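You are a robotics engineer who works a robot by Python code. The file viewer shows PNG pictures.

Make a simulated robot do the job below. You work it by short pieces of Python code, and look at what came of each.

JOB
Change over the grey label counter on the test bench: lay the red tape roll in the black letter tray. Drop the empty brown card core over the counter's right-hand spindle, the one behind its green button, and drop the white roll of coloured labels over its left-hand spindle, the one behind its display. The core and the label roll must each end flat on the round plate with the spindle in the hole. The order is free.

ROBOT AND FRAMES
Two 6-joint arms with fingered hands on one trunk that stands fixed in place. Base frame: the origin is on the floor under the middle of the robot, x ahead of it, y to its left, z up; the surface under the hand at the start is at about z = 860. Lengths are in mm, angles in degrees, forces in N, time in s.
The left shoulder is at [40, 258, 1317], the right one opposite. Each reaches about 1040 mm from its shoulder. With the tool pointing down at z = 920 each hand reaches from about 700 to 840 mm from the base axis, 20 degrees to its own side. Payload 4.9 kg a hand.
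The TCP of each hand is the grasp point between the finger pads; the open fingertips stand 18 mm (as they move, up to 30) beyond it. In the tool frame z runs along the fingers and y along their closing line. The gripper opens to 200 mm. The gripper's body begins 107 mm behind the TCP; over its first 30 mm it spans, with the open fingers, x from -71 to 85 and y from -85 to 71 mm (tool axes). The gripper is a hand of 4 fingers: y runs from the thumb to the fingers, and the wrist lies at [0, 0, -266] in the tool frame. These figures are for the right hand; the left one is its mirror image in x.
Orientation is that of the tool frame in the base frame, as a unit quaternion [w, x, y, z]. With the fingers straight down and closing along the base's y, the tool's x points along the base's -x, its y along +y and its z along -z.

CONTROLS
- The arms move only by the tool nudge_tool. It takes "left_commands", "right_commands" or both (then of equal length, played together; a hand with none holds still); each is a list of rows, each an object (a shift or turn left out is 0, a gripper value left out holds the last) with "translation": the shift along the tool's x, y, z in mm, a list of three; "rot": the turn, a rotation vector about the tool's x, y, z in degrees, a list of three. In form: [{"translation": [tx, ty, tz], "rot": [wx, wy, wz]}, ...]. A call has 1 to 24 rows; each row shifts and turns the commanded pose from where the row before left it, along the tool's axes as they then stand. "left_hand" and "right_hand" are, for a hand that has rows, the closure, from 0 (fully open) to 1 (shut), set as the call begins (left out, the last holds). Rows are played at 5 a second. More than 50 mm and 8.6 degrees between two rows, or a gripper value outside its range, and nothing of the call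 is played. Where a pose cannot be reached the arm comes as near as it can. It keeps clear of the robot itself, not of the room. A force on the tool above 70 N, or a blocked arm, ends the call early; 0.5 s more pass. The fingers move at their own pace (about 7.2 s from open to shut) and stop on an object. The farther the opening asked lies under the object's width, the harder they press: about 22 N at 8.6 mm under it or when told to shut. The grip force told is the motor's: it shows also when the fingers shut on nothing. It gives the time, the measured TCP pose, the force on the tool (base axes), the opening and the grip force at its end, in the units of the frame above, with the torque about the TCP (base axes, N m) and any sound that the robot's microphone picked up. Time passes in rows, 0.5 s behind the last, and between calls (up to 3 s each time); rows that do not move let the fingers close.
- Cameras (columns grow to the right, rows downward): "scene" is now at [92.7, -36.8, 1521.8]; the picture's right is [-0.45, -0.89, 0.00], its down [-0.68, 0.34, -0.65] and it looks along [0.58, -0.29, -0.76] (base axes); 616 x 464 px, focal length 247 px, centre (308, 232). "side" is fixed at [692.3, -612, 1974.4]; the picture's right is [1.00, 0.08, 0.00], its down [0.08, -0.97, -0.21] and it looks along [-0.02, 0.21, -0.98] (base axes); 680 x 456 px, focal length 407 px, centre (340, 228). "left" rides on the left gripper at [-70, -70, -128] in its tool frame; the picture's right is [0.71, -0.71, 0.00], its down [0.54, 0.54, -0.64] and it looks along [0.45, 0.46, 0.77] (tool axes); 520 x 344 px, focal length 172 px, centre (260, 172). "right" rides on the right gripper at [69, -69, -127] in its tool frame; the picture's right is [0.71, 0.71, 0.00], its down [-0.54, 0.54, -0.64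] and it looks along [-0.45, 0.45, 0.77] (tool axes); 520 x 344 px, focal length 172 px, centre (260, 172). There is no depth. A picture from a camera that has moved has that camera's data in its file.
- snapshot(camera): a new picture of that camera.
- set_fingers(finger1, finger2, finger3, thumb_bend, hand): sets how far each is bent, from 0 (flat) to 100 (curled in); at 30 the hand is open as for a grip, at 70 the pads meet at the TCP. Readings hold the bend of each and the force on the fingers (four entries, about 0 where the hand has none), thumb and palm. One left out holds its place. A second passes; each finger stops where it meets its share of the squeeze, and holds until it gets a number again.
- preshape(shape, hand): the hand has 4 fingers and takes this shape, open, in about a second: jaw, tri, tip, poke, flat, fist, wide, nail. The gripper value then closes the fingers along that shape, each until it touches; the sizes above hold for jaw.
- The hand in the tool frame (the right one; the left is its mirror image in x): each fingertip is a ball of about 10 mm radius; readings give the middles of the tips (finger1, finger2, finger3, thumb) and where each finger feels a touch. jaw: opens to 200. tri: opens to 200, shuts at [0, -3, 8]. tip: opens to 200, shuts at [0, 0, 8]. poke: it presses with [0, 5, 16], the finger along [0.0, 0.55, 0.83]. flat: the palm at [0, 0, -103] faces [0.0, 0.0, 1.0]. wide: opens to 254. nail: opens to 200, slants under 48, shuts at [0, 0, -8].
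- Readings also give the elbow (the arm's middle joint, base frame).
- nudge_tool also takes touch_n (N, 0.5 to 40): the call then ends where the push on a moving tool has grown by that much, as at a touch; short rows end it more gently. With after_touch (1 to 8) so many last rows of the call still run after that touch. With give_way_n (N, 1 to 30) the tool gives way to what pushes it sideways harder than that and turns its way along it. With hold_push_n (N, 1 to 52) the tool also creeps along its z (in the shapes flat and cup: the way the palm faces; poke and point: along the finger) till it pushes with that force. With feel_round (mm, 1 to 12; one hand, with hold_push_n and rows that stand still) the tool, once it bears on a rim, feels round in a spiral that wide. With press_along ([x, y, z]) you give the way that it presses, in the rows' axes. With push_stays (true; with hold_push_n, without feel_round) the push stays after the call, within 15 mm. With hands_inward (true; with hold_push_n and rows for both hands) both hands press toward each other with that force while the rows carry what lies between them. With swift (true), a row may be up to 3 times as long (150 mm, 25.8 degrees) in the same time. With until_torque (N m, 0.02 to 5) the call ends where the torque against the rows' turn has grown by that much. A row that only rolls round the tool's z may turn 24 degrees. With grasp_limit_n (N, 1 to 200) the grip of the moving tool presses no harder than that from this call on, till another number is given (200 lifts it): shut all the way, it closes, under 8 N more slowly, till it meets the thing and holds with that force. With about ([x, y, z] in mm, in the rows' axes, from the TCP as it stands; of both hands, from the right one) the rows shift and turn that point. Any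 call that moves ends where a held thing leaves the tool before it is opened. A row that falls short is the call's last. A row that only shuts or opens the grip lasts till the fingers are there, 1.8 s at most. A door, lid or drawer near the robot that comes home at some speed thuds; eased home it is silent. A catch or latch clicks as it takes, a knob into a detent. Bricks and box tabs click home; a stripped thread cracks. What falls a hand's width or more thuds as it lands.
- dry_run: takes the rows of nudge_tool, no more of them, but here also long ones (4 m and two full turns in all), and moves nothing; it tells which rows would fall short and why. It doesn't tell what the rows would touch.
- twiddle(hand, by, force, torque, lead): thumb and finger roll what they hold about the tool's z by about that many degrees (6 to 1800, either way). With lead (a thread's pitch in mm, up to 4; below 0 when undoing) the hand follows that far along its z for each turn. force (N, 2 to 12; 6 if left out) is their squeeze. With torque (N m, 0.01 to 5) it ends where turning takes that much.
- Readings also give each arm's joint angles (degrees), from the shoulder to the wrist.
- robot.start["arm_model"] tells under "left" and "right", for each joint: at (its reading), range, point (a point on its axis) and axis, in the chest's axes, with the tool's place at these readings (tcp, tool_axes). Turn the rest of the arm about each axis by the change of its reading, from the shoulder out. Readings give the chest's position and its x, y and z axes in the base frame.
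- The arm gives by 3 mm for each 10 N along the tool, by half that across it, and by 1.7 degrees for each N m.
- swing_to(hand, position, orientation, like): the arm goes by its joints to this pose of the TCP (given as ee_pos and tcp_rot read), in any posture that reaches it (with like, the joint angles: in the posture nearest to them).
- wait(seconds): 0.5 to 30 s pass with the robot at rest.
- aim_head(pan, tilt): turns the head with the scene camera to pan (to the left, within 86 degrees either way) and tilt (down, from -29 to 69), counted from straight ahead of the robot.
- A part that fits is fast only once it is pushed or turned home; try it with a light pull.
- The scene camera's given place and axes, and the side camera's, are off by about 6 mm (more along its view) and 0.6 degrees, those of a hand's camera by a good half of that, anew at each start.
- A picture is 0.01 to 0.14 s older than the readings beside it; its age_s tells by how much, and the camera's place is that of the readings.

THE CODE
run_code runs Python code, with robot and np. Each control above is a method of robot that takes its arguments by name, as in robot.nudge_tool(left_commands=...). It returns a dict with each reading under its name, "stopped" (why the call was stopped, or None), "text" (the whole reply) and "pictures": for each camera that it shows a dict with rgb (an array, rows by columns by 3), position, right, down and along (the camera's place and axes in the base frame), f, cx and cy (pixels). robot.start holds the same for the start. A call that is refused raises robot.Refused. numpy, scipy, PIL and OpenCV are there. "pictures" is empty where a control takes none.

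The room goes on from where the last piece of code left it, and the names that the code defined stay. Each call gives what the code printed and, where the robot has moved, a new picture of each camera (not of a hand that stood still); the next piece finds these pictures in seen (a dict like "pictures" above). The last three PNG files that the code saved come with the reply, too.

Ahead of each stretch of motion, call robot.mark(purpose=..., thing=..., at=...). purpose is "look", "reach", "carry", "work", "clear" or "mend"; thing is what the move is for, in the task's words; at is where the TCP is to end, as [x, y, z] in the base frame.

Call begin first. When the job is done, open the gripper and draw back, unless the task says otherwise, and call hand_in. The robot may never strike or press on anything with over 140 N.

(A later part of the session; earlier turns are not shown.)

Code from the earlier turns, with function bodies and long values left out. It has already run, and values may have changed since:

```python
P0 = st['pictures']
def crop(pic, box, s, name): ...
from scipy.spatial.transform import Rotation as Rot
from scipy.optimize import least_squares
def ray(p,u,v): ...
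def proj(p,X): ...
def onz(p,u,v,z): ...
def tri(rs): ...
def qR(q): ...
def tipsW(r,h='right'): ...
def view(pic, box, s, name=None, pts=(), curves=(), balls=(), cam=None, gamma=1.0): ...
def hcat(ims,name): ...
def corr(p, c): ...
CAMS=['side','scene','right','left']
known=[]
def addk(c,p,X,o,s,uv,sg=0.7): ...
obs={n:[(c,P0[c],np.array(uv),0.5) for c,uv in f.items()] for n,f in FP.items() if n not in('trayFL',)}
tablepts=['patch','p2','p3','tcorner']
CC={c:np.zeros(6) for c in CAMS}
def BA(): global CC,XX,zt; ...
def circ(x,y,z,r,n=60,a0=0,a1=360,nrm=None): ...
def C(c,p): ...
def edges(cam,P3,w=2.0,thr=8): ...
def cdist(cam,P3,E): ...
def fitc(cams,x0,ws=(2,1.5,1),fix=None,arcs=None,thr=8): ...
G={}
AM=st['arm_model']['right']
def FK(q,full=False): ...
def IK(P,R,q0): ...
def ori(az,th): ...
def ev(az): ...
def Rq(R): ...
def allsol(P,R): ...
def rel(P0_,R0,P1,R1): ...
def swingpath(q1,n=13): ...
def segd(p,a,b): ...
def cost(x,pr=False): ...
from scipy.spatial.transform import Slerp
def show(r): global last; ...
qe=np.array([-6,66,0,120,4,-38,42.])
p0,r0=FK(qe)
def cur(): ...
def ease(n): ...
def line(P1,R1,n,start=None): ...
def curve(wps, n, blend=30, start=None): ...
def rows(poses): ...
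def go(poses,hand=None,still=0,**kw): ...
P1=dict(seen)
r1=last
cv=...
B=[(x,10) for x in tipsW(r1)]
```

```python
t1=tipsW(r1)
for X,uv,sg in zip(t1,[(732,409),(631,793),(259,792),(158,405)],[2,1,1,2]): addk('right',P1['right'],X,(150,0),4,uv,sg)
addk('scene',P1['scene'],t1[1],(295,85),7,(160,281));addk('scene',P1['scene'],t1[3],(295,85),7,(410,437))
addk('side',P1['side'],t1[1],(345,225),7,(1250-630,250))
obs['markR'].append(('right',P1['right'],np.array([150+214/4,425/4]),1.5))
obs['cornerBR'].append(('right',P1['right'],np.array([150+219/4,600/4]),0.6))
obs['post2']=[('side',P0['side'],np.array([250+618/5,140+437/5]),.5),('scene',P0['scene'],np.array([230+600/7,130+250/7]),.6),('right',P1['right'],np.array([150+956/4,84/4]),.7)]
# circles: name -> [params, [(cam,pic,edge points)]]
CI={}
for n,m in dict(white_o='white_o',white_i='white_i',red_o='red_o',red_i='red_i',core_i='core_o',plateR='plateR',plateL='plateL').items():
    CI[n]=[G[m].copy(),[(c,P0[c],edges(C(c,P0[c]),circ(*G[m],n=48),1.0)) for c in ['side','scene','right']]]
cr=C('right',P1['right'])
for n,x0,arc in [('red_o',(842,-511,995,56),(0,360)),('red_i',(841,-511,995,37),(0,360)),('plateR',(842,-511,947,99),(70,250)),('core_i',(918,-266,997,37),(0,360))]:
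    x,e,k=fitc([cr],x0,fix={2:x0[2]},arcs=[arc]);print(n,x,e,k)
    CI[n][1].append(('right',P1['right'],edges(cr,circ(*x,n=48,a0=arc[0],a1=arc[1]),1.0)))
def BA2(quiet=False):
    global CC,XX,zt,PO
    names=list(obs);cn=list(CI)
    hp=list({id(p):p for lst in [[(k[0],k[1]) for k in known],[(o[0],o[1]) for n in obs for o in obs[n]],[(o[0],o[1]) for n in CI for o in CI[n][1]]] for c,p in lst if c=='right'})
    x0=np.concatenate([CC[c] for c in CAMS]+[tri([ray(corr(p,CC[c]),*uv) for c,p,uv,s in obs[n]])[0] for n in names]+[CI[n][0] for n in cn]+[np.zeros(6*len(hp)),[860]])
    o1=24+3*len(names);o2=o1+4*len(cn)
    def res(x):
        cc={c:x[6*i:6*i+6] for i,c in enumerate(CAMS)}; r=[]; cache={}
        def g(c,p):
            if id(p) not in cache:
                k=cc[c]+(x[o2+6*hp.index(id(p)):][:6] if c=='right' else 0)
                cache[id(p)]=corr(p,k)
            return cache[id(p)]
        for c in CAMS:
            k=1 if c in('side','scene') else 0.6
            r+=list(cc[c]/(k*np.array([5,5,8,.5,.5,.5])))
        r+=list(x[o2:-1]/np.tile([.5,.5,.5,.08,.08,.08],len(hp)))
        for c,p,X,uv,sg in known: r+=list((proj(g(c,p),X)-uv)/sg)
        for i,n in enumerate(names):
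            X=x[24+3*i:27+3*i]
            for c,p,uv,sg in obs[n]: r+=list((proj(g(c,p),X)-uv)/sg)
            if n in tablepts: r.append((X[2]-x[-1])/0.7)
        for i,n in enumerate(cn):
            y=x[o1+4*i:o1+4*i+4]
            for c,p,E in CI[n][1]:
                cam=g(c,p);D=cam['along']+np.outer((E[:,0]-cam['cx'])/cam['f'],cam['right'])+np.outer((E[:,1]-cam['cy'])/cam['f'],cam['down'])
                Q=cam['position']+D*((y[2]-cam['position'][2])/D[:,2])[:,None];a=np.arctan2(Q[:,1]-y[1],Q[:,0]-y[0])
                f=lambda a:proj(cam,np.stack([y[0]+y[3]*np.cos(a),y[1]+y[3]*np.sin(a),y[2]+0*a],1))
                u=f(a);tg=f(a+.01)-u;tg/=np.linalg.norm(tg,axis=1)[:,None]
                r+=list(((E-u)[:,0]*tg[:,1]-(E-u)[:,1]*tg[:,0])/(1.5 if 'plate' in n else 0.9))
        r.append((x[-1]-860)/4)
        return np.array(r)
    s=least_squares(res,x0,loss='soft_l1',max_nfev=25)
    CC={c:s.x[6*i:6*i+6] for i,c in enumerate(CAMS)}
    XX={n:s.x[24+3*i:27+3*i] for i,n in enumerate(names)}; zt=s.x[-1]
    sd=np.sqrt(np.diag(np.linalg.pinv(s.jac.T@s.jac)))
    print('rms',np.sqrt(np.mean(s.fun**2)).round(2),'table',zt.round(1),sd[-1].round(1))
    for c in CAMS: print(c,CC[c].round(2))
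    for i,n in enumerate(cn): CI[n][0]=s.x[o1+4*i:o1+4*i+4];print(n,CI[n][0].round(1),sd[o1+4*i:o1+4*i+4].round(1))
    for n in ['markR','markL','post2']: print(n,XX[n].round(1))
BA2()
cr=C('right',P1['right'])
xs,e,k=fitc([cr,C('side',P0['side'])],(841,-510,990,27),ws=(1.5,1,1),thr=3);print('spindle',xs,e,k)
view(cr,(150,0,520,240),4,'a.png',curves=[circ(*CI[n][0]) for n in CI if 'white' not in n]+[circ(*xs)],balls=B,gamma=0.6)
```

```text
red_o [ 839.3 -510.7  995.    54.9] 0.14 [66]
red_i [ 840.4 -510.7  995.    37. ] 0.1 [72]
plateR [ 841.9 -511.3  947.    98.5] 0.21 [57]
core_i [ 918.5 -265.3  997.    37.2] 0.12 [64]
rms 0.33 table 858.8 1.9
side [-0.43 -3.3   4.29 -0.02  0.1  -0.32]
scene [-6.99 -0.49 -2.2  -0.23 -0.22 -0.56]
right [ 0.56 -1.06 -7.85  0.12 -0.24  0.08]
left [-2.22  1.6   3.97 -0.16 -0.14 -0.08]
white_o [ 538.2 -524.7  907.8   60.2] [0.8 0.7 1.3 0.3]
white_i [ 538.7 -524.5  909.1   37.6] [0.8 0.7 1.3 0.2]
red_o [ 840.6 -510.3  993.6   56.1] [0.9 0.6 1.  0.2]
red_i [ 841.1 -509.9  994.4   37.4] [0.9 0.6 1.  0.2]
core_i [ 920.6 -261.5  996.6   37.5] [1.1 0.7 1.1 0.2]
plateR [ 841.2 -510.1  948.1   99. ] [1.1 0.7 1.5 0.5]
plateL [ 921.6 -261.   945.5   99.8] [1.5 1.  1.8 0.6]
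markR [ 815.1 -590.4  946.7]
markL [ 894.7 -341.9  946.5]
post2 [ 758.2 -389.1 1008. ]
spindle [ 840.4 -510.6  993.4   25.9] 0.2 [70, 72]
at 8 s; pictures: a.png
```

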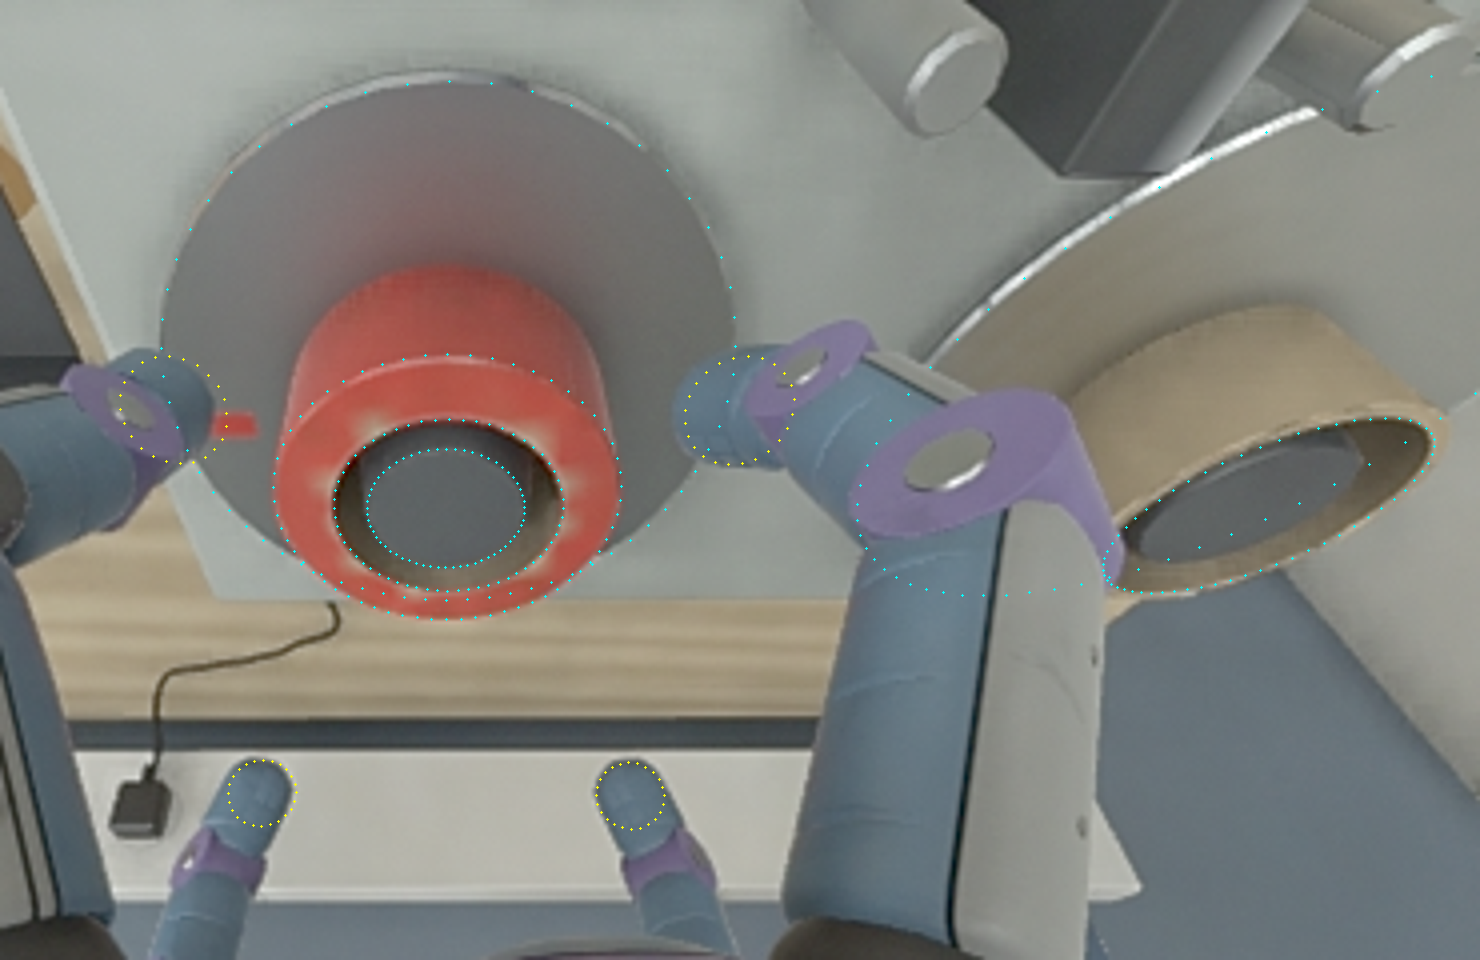

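```python
SPR=np.array([840.7,-510.3]);SPL=np.array([920.8,-261.5]);ZP=946.5
r=go(curve([((835,-508.5,1015),ori(-18,18)),((838.3,-509.5,984),ori(-18,18))],8,blend=15),hand=0.35)
if r and not r['stopped'] and abs(r['right_ft_force'][2])<4:
    r=robot.nudge_tool(right_commands=[dict(translation=[0,0,0])],right_hand=0.55,grasp_limit_n=18);show(r)
```

```text
t 10.3 stopped None pos [839.2, -512.3, 984.9] tilt 18.0 az -17.9
   right_ft_force [-0.6, 0.0, 0.2]
   right_wrist_torque [0.04, 0.03, 0.03]
   right_finger_gap 128.8
   right_finger_force 0.1
   right_shape jaw
   right_bend [44.0, 44.0, 44.0, 44.0]
   right_finger forces [0.4, 0.0, 0.0, 0.0, 0.0, 0.0]
   right_fingertips [[73.5, -0.1, 7.7], [0.0, 73.8, 8.8], [-74.2, -0.1, 7.9], [0.1, -73.7, 8.0]]
   right_touch [[76.1, -6.0, 20.3], None, None, None]
   right_joint angles [66.5, 18.2, 0.0, 31.7, 36.1, -97.5, -12.9]
   right_elbow [378.2, -374.9, 1204.4]
   right joints allow a turn about the tool's z of [180.0, -160.0]
   tipsW [[810.5, -448.3, 961.6], [905.2, -479.0, 992.7], [872.6, -578.5, 993.5], [778.2, -547.1, 961.1]]
t 11.6 stopped None pos [837.8, -511.3, 983.9] tilt 18.0 az -18.2
   right_ft_force [0.7, 0.0, 0.2]
   right_mean force [0.12, 0.12, 0.1]
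   right_wrist_torque [-0.01, 0.1, -0.02]
   right_finger_gap 107.8
   right_finger_force 18.3
   right_shape jaw
   right_bend [48.0, 48.0, 49.0, 48.0]
   right_finger forces [16.2, 16.0, 15.4, 0.0, 15.6, 0.1]
   right_fingertips [[66.5, -0.3, 8.3], [-0.4, 64.5, 8.3], [-62.6, -0.1, 8.3], [-0.5, -63.0, 7.5]]
   right_touch [[59.6, -0.9, 9.3], [-0.8, 58.2, 7.1], [-55.8, 1.0, 7.4], [1.3, -56.9, 8.9]]
   right_joint angles [66.5, 18.2, 0.0, 31.7, 36.1, -97.5, -12.8]
   right_elbow [378.0, -373.5, 1208.9]
   right joints allow a turn about the tool's z of [180.0, -160.0]
   tipsW [[812.1, -453.7, 961.4], [895.8, -482.6, 990.1], [866.4, -567.3, 989.7], [786.1, -541.6, 963.2]]
at 12 s; pictures: scene, right, side
```

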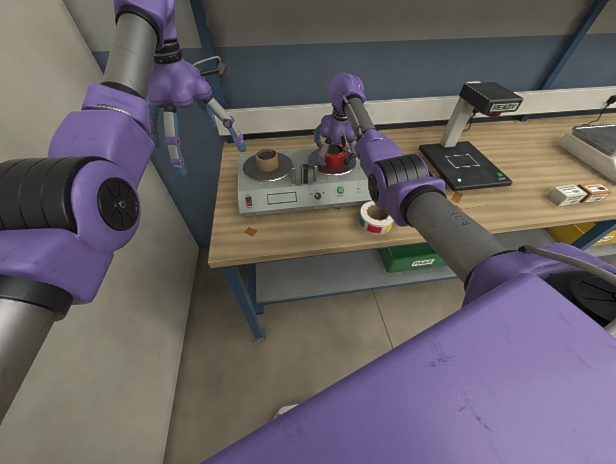

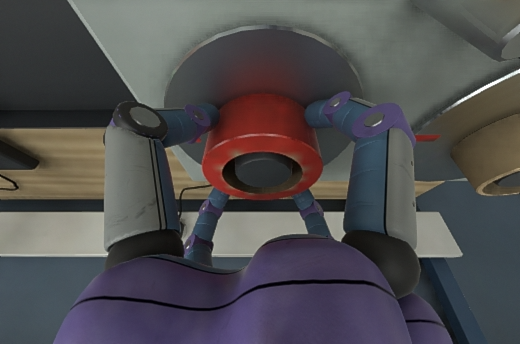

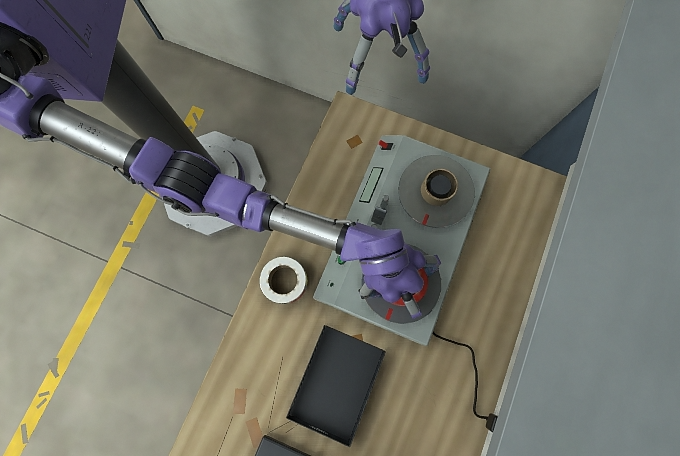

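```python
robot.mark(purpose='carry',thing='red tape roll',at=[707,-740,900])
p,R=cur()
r=go(curve([((p[0],p[1],1064),R),((728,-704,1050),ori(-19,18)),((706.6,-740.2,1000),ori(-19,18)),((706.6,-740.2,935),ori(-19,18))],22,blend=24),still=0)
```

```text
t 16.4 stopped None pos [707.5, -739.1, 936.0] tilt 18.2 az -20.7
   right_ft_force [0.3, -0.9, -3.0]
   right_wrist_torque [0.01, 0.01, -0.06]
   right_finger_gap 107.9
   right_finger_force 17.8
   right_shape jaw
   right_bend [48.0, 48.0, 49.0, 48.0]
   right_finger forces [17.4, 16.3, 15.0, 0.1, 16.1, 0.0]
   right_fingertips [[66.5, -0.3, 8.3], [0.9, 63.6, 8.4], [-62.3, 0.2, 7.8], [-0.5, -63.0, 7.5]]
   right_touch [[59.2, -0.6, 8.7], [0.4, 57.7, 6.8], [-56.1, 1.1, 7.3], [1.1, -57.2, 8.7]]
   right_joint angles [54.5, 39.2, 0.0, 35.7, 53.2, -93.8, -29.2]
   right_elbow [293.9, -493.4, 1175.9]
   right joints allow a turn about the tool's z of [200.0, -140.0]
   tipsW [[682.7, -681.3, 912.9], [764.7, -710.5, 941.4], [735.2, -795.0, 942.8], [655.3, -768.8, 915.5]]
at 16 s; pictures: scene, right, side
```

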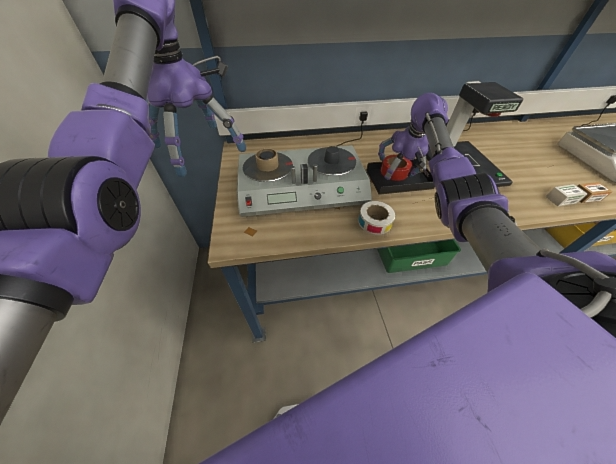

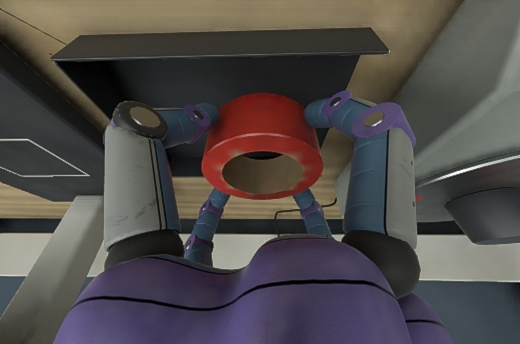

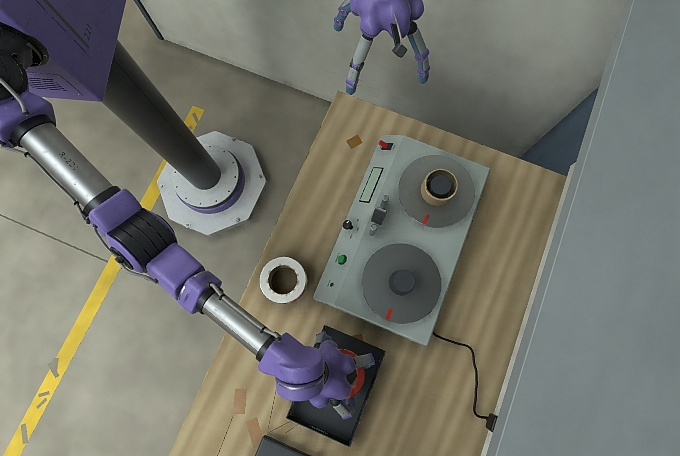

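```python
P2=dict(seen)
cr=C('right',seen['right']);a=onz(cr,51,58,894);b=onz(cr,390,53,894);print(a.round(),b.round(),np.linalg.norm(a-b))
p,R=cur();cen=tipsW(last).mean(0);u=(a-b)/np.linalg.norm(a-b);n=np.cross([0,0,1],u)
df,dl=(cen-b)@n,(cen-b)@u;print('from front wall',df,'from left wall',dl)
assert 78<df<97 and dl>80
tgt=p+n*(89-df)+u*max(0,91-dl);tgt[2]=893
r=go(line(tgt,R,9),touch_n=3.5);print(r['text'][-300:])
```

```text
[ 583. -860.  894.] [ 659. -627.  894.] 245.0977115928255
from front wall 82.65391401522129 from left wall 90.89576842681306
t 18.9 stopped stopped in row 9 (right hand): the force on the tool changed by as much as was asked; the commanded pose now lies on the row's line, as far along as the tool got pos [711.2, -741.3, 898.8] tilt 18.0 az -20.9
   right_ft_force [0.4, -0.6, -1.6]
   right_wrist_torque [0.06, 0.04, 0.0]
   right_finger_gap 108.2
   right_finger_force 18.3
   right_shape jaw
   right_bend [48.0, 48.0, 49.0, 48.0]
   right_finger forces [17.2, 16.5, 15.1, 0.1, 15.9, 0.0]
   right_fingertips [[64.6, 0.4, 8.4], [-0.3, 63.2, 8.1], [-62.1, -0.4, 7.8], [-0.5, -63.0, 7.5]]
   right_touch [[59.2, -1.1, 9.4], [-0.2, 58.4, 6.5], [-55.4, 1.3, 6.8], [1.0, -57.2, 8.7]]
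   right_joint angles [58.2, 37.4, 0.0, 25.3, 47.4, -84.9, -35.5]
   right_elbow [309.7, -484.7, 1187.6]
   right joints allow a turn about the tool's z of [200.0, -130.0]
   stopped in row 9 (right hand) the force on the tool changed by as much as was asked; the commanded pose now lies on the row's line, as far along as the tool got
   tipsW [[687.8, -684.9, 876.3], [768.5, -713.9, 904.5], [738.3, -797.3, 905.4], [659.0, -771.0, 878.5]]
position: [-1.6, -0.1, 1316.6]
chest axes: [[1.0, 0.0, -0.0001], [0.0, 1.0, 0.0001], [0.0001, -0.0001, 1.0]]
head pan, tilt: [-26.8, 49.2]
stopped in row 9 (right hand): the force on the tool changed by as much as was asked; the commanded pose now lies on the row's line, as far along as the tool got
at 19 s; pictures: scene, right, side
```

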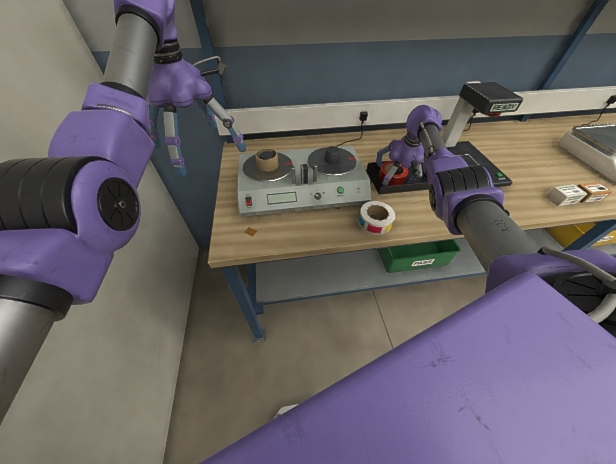

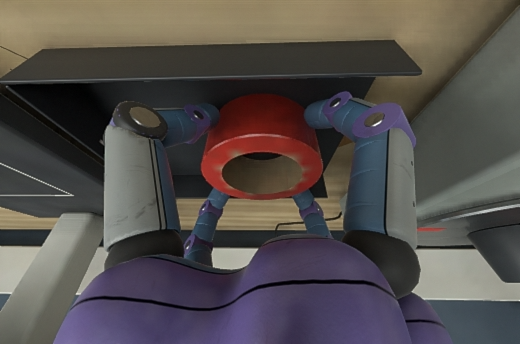

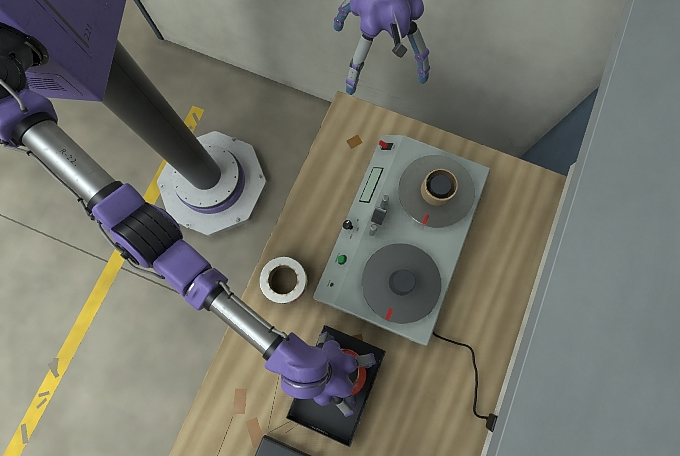

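```python
def axes(q):
    R=np.eye(3);out=[]
    for i in range(7):
        a=np.array(AM['axis'][i]);out.append(R@a)
        if np.linalg.norm(a)>.5: R=R@Rot.from_rotvec(a/np.linalg.norm(a)*np.radians(q[i]-AM['at'][i])).as_matrix()
    return np.array(out)
q=r1['right_joint angles'];w=FK(q,True)[2][5];A=axes(q);print(w,A[4:].round(2))
pts=[w+A[i]*s for i in (4,5,6) for s in(-100,-50,0,50,100)]
hcat([view(C('scene',P1['scene']),(290,20,430,190),5,pts=pts,balls=[(w,60)]),view(C('side',P1['side']),(280,170,460,330),5,pts=pts,balls=[(w,60)])],'a.png')
for P in [(885,-261.5,1060),(901.3,-261.5,981.5)]:
    q,e=IK(np.array(P),ori(0,22),[71,0,0,25,25,-85,-21]);print(q.round(),round(e,2),FK(q,True)[2][5].round(),axes(q)[5].round(2))
cv=[circ(*SPR,993,26),circ(*SPR,947,29),circ(*SPR,990,29)]
hcat([view(C('side',P2['side']),(380,260,425,305),12,curves=cv,gamma=.7),view(C('right',P2['right']),(430,170,520,260),7,curves=cv,gamma=.7)],'b.png')
```

```text
[ 739.02165173 -477.63107457 1320.70024785] [[ 0.9  -0.23  0.38]
 [ 0.48 -0.83 -0.29]
 [ 0.29 -0.1  -0.95]]
[  69.    0.    0.   40.   33. -105.  -12.] 0.0 [ 785. -262. 1306.] [ 0.62 -0.73 -0.29]
[ 72.   0.   0.  23.  25. -86. -20.] 0.0 [ 802. -262. 1228.] [ 0.52 -0.79 -0.33]
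at 19 s; pictures: a.png, b.png
```

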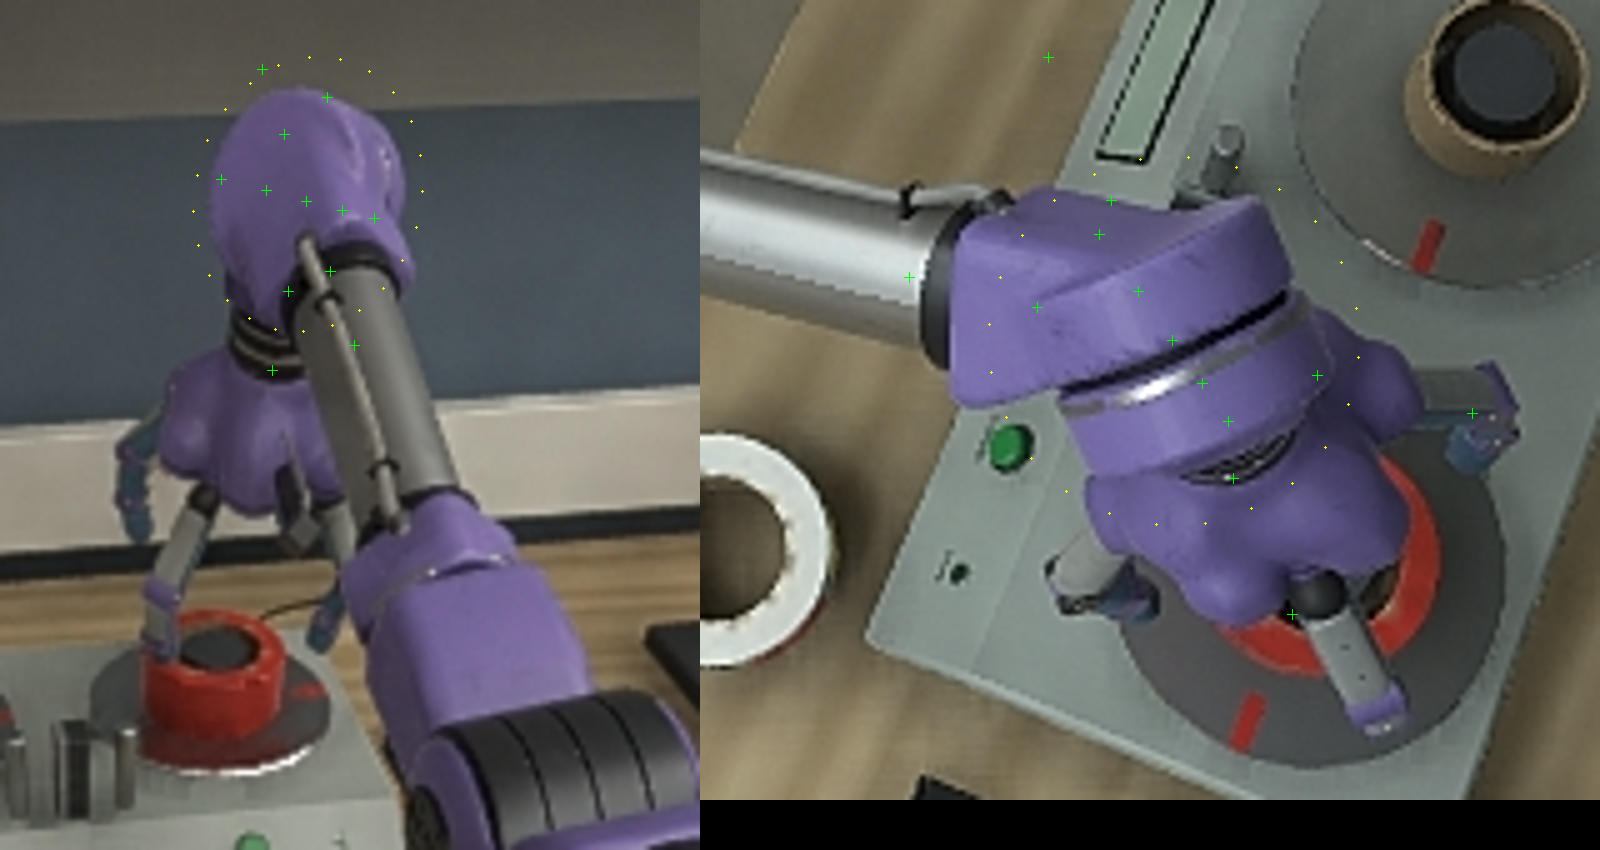

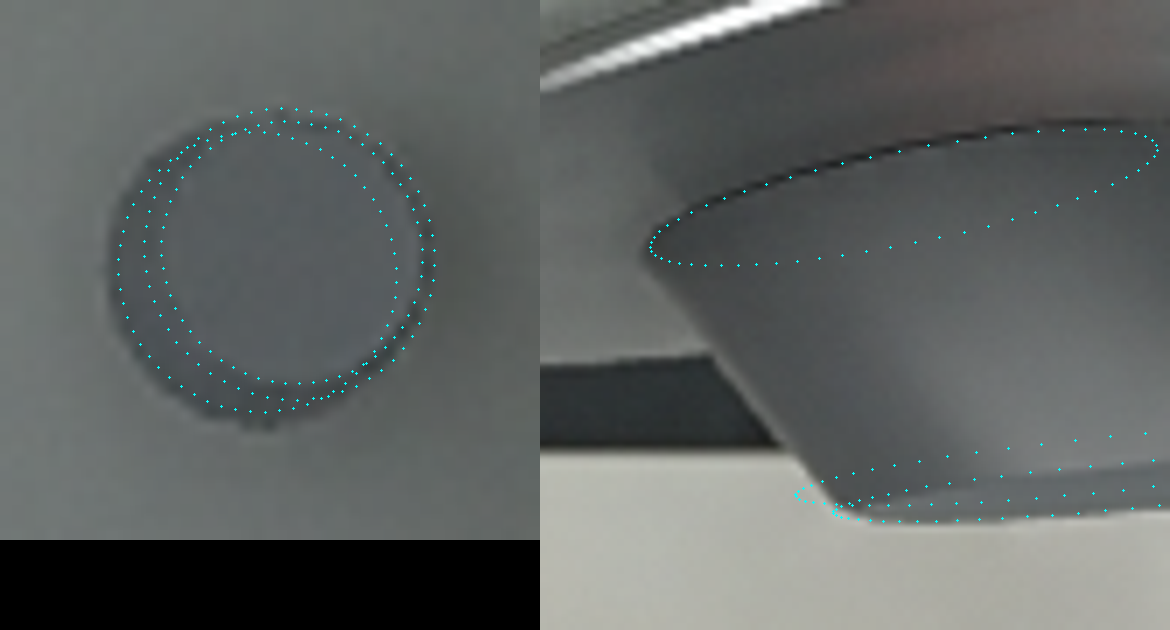

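```python
p,R=cur()
robot.mark(purpose='clear',thing='red tape roll',at=[float(p[0]),float(p[1]),float(p[2]+2)])
r=go([(p,R),(p,R),(p+[0,0,1],R),(p+[0,0,2.5],R)],hand=0.36)
assert r['right_finger_gap']>122 and max(r['right_finger forces'])<1.5
robot.mark(purpose='reach',thing='brown card core',at=[901,-262,982])
p,R=cur()
r=go(curve([((p[0],p[1],1010),R),((775,-600,1075),ori(-15,20)),((868,-330,1078),ori(-3,22)),((887,-261.5,1050),ori(0,22))],22,blend=40),hand=0.41)
```

```text
t 20.7 stopped None pos [711.6, -742.9, 901.5] tilt 18.3 az -20.7
   right_ft_force [-0.4, 0.2, 0.2]
   right_wrist_torque [-0.01, -0.02, -0.01]
   right_finger_gap 128.9
   right_finger_force 0.1
   right_shape jaw
   right_bend [44.0, 44.0, 44.0, 44.0]
   right_finger forces [0.1, 0.0, 0.1, 0.1, 0.0, 0.0]
   right_fingertips [[74.2, -0.3, 7.7], [-0.1, 74.4, 7.9], [-73.8, 0.0, 8.4], [0.3, -74.5, 8.1]]
   right_joint angles [57.8, 37.6, 0.0, 26.1, 47.9, -85.5, -35.1]
   right_elbow [307.4, -489.7, 1186.6]
   right joints allow a turn about the tool's z of [200.0, -130.0]
   tipsW [[683.6, -678.2, 877.1], [778.4, -710.3, 910.0], [743.9, -809.2, 910.4], [649.3, -777.2, 877.7]]
t 25.6 stopped None pos [884.9, -261.5, 1051.8] tilt 21.9 az 0.1
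   right_ft_force [-0.5, 0.3, 0.8]
   right_wrist_torque [0.0, 0.0, -0.01]
   right_finger_gap 117.7
   right_finger_force 0.1
   right_shape jaw
   right_bend [47.0, 46.0, 47.0, 46.0]
   right_finger forces [0.0, 0.0, 0.1, 0.0, 0.0, 0.1]
   right_fingertips [[68.7, 0.3, 8.1], [0.7, 69.3, 7.6], [-67.3, -0.3, 8.1], [-0.3, -69.8, 7.6]]
   right_joint angles [68.1, 0.3, 0.0, 39.8, 32.9, -104.1, -12.4]
   right_elbow [398.3, -258.8, 1208.0]
   right joints allow a turn about the tool's z of [180.0, -160.0]
   tipsW [[843.1, -212.6, 1026.3], [932.9, -212.1, 1062.9], [931.8, -309.4, 1061.8], [842.0, -310.9, 1026.4]]
at 26 s; pictures: scene, right, side
```

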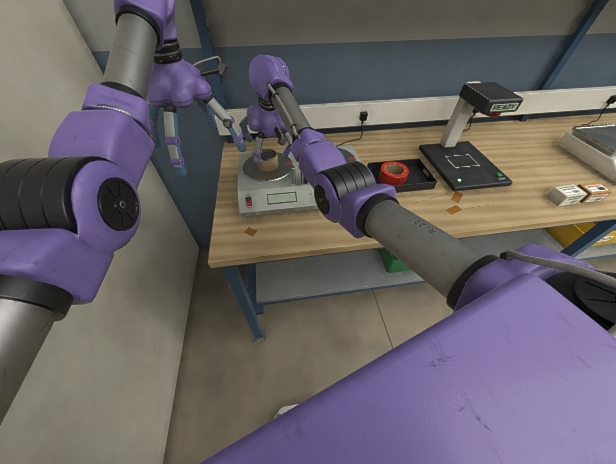

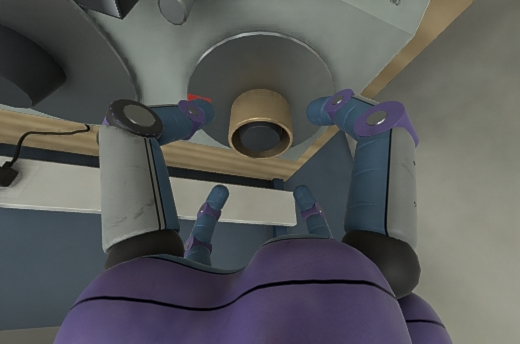

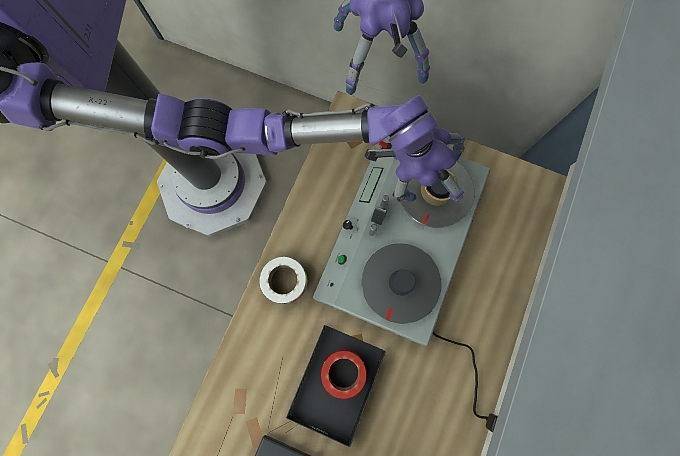

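```python
P3=dict(seen);r3=last;cr=C('right',P3['right'])
for n,x0,arc in [('core_i',(921,-261.5,996.6,37.5),(0,360)),('plateL',(921,-261.5,946.5,99),(95,265))]:
    x,e,k=fitc([cr],x0,fix={2:x0[2]},arcs=[arc]);print(n,x,e,k)
    CI[n][1].append(('right',P3['right'],edges(cr,circ(*x,n=48,a0=arc[0],a1=arc[1]),1.0)))
BA2();cr=C('right',P3['right'])
print('outer',fitc([cr],(921,-261.5,996,42),fix={2:996},arcs=[(-100,100)],ws=(1,1)))
print('foot',fitc([cr],(921,-261.5,946.5,42),fix={2:946.5},arcs=[(105,255)],ws=(1,1)))
print('spindle',fitc([cr],(921,-261.5,993.4,26),fix={2:993.4},ws=(1,1),thr=3))
view(cr,(170,20,350,220),5,'a.png',curves=[circ(*SPL,996.5,42),circ(*SPL,946.5,42),circ(*SPL,993.4,26),circ(*SPL,946.5,100)],balls=[(x,10) for x in tipsW(last)])
def plan(Rr,th,d):
    c=np.cos(np.radians(th));s=np.sin(np.radians(th))
    rho=np.sort(np.roots([1+c*c,-2*d*c*c,d*d*c*c-Rr**2]));rr=abs(rho)*2**.5
    return dict(r=rr.round(1),bend=(30+(110-rr)/2.5).round(1),h=(rho*s-8*c).round(1),a=round(d*c+8*s,1))
print(plan(62.5,18,0),plan(50,22,18),plan(68,18,35),sep='\n')
print(robot.dry_run(right_commands=rows(line((901.3,-261.5,981.5),ori(0,22),6)))['text'])
```

```text
core_i [ 919.6 -260.6  996.6   37.8] 0.1 [72]
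plateL [ 920.8 -260.6  946.5   99.7] 0.21 [53]
rms 0.33 table 858.9 1.9
side [-0.51 -3.25  4.39 -0.01  0.09 -0.34]
scene [-6.61 -0.57 -2.18 -0.24 -0.24 -0.59]
right [ 0.15 -0.95 -7.56  0.13 -0.19  0.05]
left [-2.08  1.65  4.07 -0.16 -0.13 -0.07]
white_o [ 538.2 -524.7  907.8   60.2] [0.8 0.7 1.3 0.3]
white_i [ 538.7 -524.4  909.2   37.6] [0.8 0.7 1.2 0.2]
red_o [ 840.5 -510.1  993.6   56.1] [0.9 0.6 1.  0.2]
red_i [ 841.  -509.8  994.4   37.4] [0.9 0.6 1.  0.2]
core_i [ 920.4 -261.1  996.4   37.7] [1.  0.6 1.  0.2]
plateR [ 841.1 -510.   948.1   99. ] [1.1 0.7 1.5 0.5]
plateL [ 921.5 -261.   945.9   99.7] [1.2 0.7 1.5 0.5]
markR [ 815.1 -590.2  946.7]
markL [ 894.6 -341.7  946.5]
post2 [ 758.1 -389.  1007.8]
outer (array([ 918.8, -261. ,  996. ,   41.7]), 0.12, [29])
foot (array([ 920.3, -261. ,  946.5,   42. ]), 0.1, [70])
spindle (array([ 919.7, -261.1,  993.4,   25.5]), 0.15, [61])
{'r': array([64., 64.]), 'bend': array([48.4, 48.4]), 'h': array([-21.6,   6.4]), 'a': np.float64(2.5)}
{'r': array([38.5, 62. ]), 'bend': array([58.6, 49.2]), 'h': array([-17.6,   9. ]), 'a': np.float64(19.7)}
{'r': array([41.6, 88.7]), 'bend': array([57.3, 38.5]), 'h': array([-16.7,  11.8]), 'a': np.float64(35.8)}
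every row is in reach
right fingertips at the last pose, as now bent (base frame): [[862.0, -212.0, 957.0], [952.0, -212.0, 993.0], [952.0, -308.0, 992.0], [862.0, -309.0, 956.0]]
at 26 s; pictures: scene, side, a.png
```

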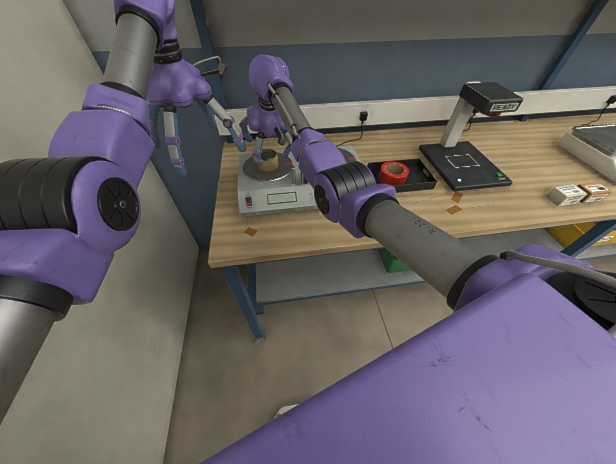

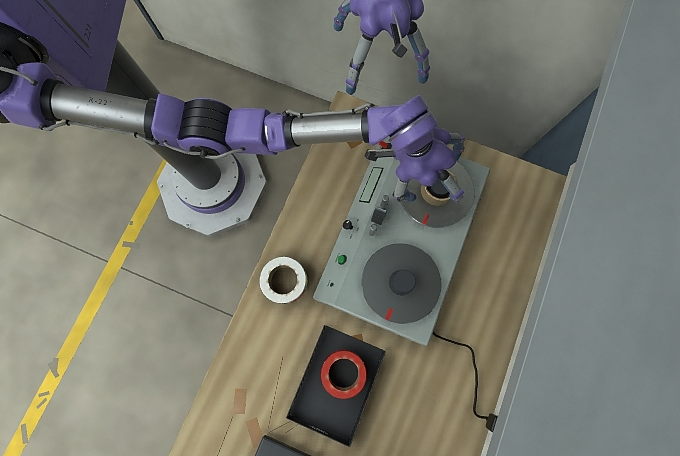

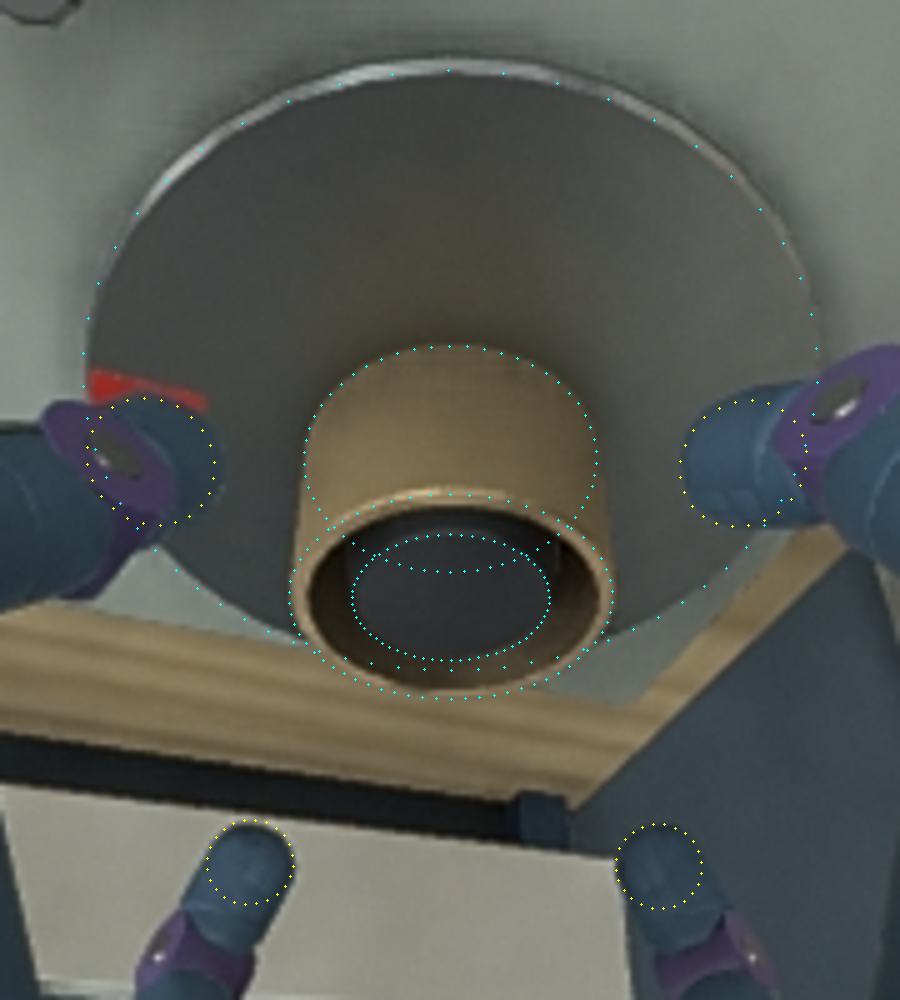

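```python
SPL=np.array([920.3,-261.0])
r=robot.set_fingers(finger1=54.6,finger2=45.6,finger3=45.6,thumb_bend=54.6,hand='right');show(r)
T=np.array(r['right_fingertips']);rr=np.linalg.norm(T[:,:2],axis=1);print(rr)
if np.all(abs(rr-[48.5,71,71,48.5])<3) and np.all(abs(T[:,2]-8)<2.5):
    r=go(curve([((900.6,-261,1018),ori(0,22)),((900.6,-261,982),ori(0,22))],8,blend=12))
```

```text
t 26.5 stopped None pos [884.9, -261.5, 1051.7] tilt 21.9 az 0.1
   right_ft_force [0.4, -1.5, 0.1]
   right_mean force [-0.09, -0.01, -0.11]
   right_wrist_torque [-0.01, 0.01, 0.02]
   right_finger_gap 56.3
   right_finger_force 0.1
   right_shape fingers
   right_bend [53.0, 45.0, 45.0, 54.0]
   right_finger forces [0.1, 0.0, 0.1, 0.0, 0.0, 0.0]
   right_fingertips [[51.5, -0.3, 8.3], [-0.2, 71.9, 7.9], [-72.2, 0.1, 7.5], [-0.1, -48.9, 8.3]]
   right_joint angles [68.0, 0.3, 0.0, 39.9, 33.0, -104.1, -12.5]
   right_elbow [398.3, -258.8, 1208.0]
   tipsW [[854.1, -225.2, 1030.4], [935.3, -210.9, 1063.4], [935.0, -312.6, 1063.7], [855.9, -296.1, 1031.1]]
[51.50087378 71.90027816 72.20006925 48.90010225]
at 26 s; pictures: scene, right, side
```

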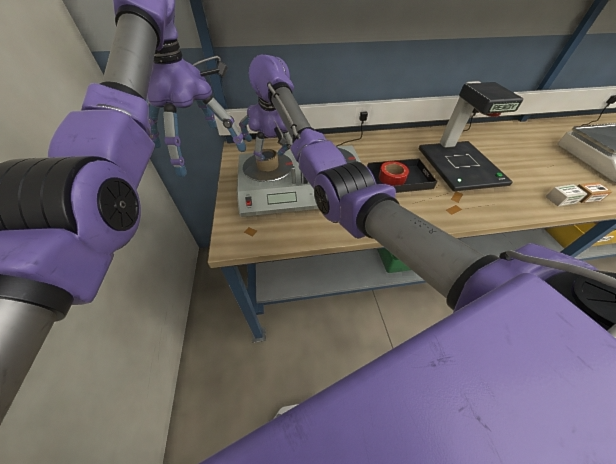

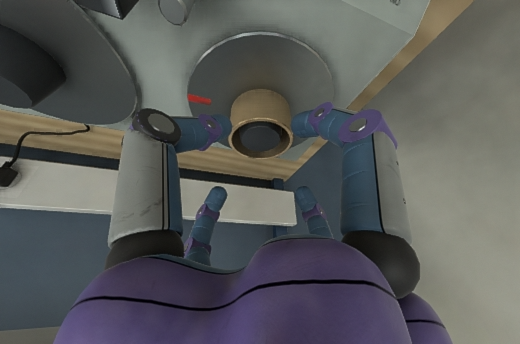

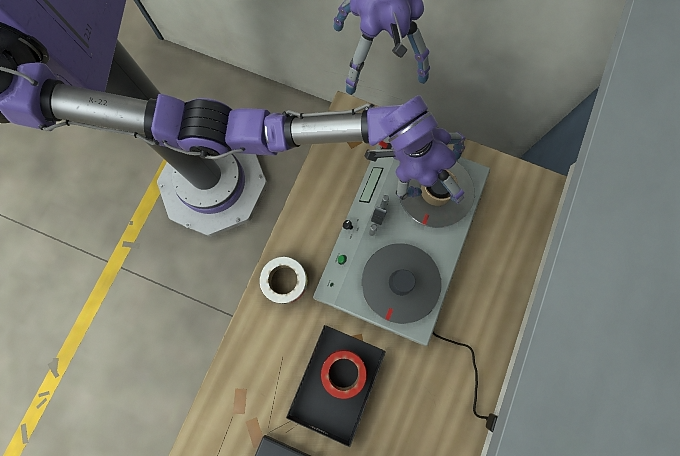

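```python
r=go(curve([((900.0,-261,1018),ori(0,22)),((900.0,-261,982.8),ori(0,22))],8,blend=12),grasp_limit_n=10)
cr=C('right',r['pictures']['right'])
print(np.linalg.norm(tipsW(r)[:,:2]-SPL,axis=1))
view(cr,(150,40,370,240),5,'a.png',curves=[circ(*SPL,996.5,42),circ(*SPL,946.5,42),circ(*SPL,993.4,26),circ(*SPL,946.5,100)],balls=[(x,10) for x in tipsW(last)])
```

```text
t 28.5 stopped None pos [901.6, -261.4, 983.5] tilt 21.9 az 0.1
   right_ft_force [0.6, 0.7, -1.1]
   right_wrist_torque [0.0, 0.0, 0.02]
   right_finger_gap 55.7
   right_finger_force 0.1
   right_shape fingers
   right_bend [54.0, 45.0, 45.0, 54.0]
   right_finger forces [0.1, 0.1, 0.0, 0.0, 0.0, 0.0]
   right_fingertips [[49.5, 0.4, 8.2], [-0.2, 71.9, 7.9], [-72.2, 0.1, 7.5], [-0.1, -48.9, 8.3]]
   right_joint angles [71.3, 0.2, 0.0, 23.6, 25.6, -87.0, -19.8]
   right_elbow [402.1, -258.7, 1228.0]
   right joints allow a turn about the tool's z of [190.0, -150.0]
   tipsW [[872.5, -226.0, 963.0], [952.0, -210.8, 995.2], [951.7, -312.5, 995.5], [872.6, -296.0, 962.9]]
Traceback (most recent call last):
  File "code20", line 3, in <module>
    cr=C('right',r['pictures']['right'])
                 ~~~~~~~~~~~~~^^^^^^^^^
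KeyError: 'right'
at 28 s; pictures: scene, right, side
```

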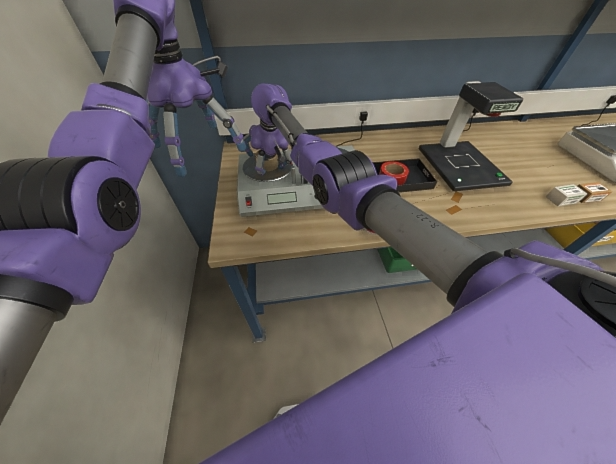

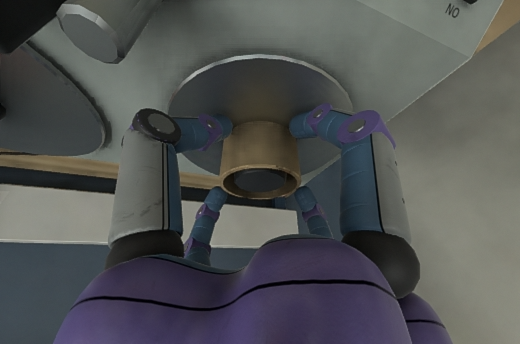

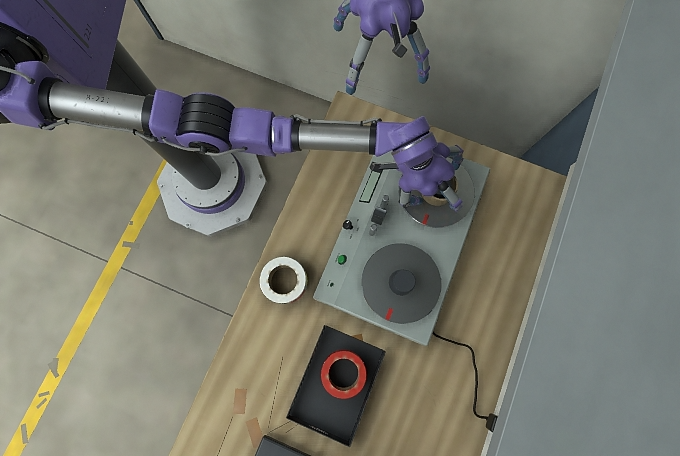

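```python
P4=dict(seen);r4=last
r=robot.set_fingers(finger1=61,finger2=52,finger3=52,thumb_bend=61,hand='right');show(r)
print(np.linalg.norm(tipsW(r)[:,:2]-SPL,axis=1))
def snap(c='right'): return C(c,robot.snapshot(camera=c)['pictures'][c])
cv=[circ(*SPL,996.5,42),circ(*SPL,946.5,42),circ(*SPL,993.4,26)]
hcat([view(C('right',P4['right']),(190,90,330,230),5,curves=cv),view(snap(),(190,90,330,230),5,curves=cv)],'a.png')
```

```text
t 29.7 stopped None pos [901.6, -261.8, 983.7] tilt 21.9 az 0.1
   right_ft_force [-0.9, -0.7, 0.7]
   right_mean force [-0.11, -0.35, -0.04]
   right_wrist_torque [-0.04, 0.03, 0.0]
   right_finger_gap 40.5
   right_finger_force 6.1
   right_shape fingers
   right_bend [57.0, 49.0, 50.0, 60.0]
   right_finger forces [1.2, 3.3, 2.4, 0.0, 6.1, 0.0]
   right_fingertips [[42.0, -0.1, 10.6], [-0.2, 63.5, 8.3], [-59.1, 2.0, 7.5], [-0.4, -36.5, 10.8]]
   right_touch [[33.5, 2.3, 13.0], [-2.3, 55.3, 6.7], [-50.9, 2.2, 7.1], [-0.8, -30.0, 12.0]]
   right_joint angles [71.3, 0.2, 0.0, 23.6, 25.6, -87.0, -19.8]
   right_elbow [402.1, -258.7, 1228.0]
   tipsW [[878.0, -232.1, 962.8], [946.6, -217.2, 992.8], [944.4, -302.3, 992.8], [881.9, -287.8, 964.1]]
[51.25088517 51.12787837 47.80353952 46.86409459]
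at 30 s; pictures: scene, right, side, a.png
```

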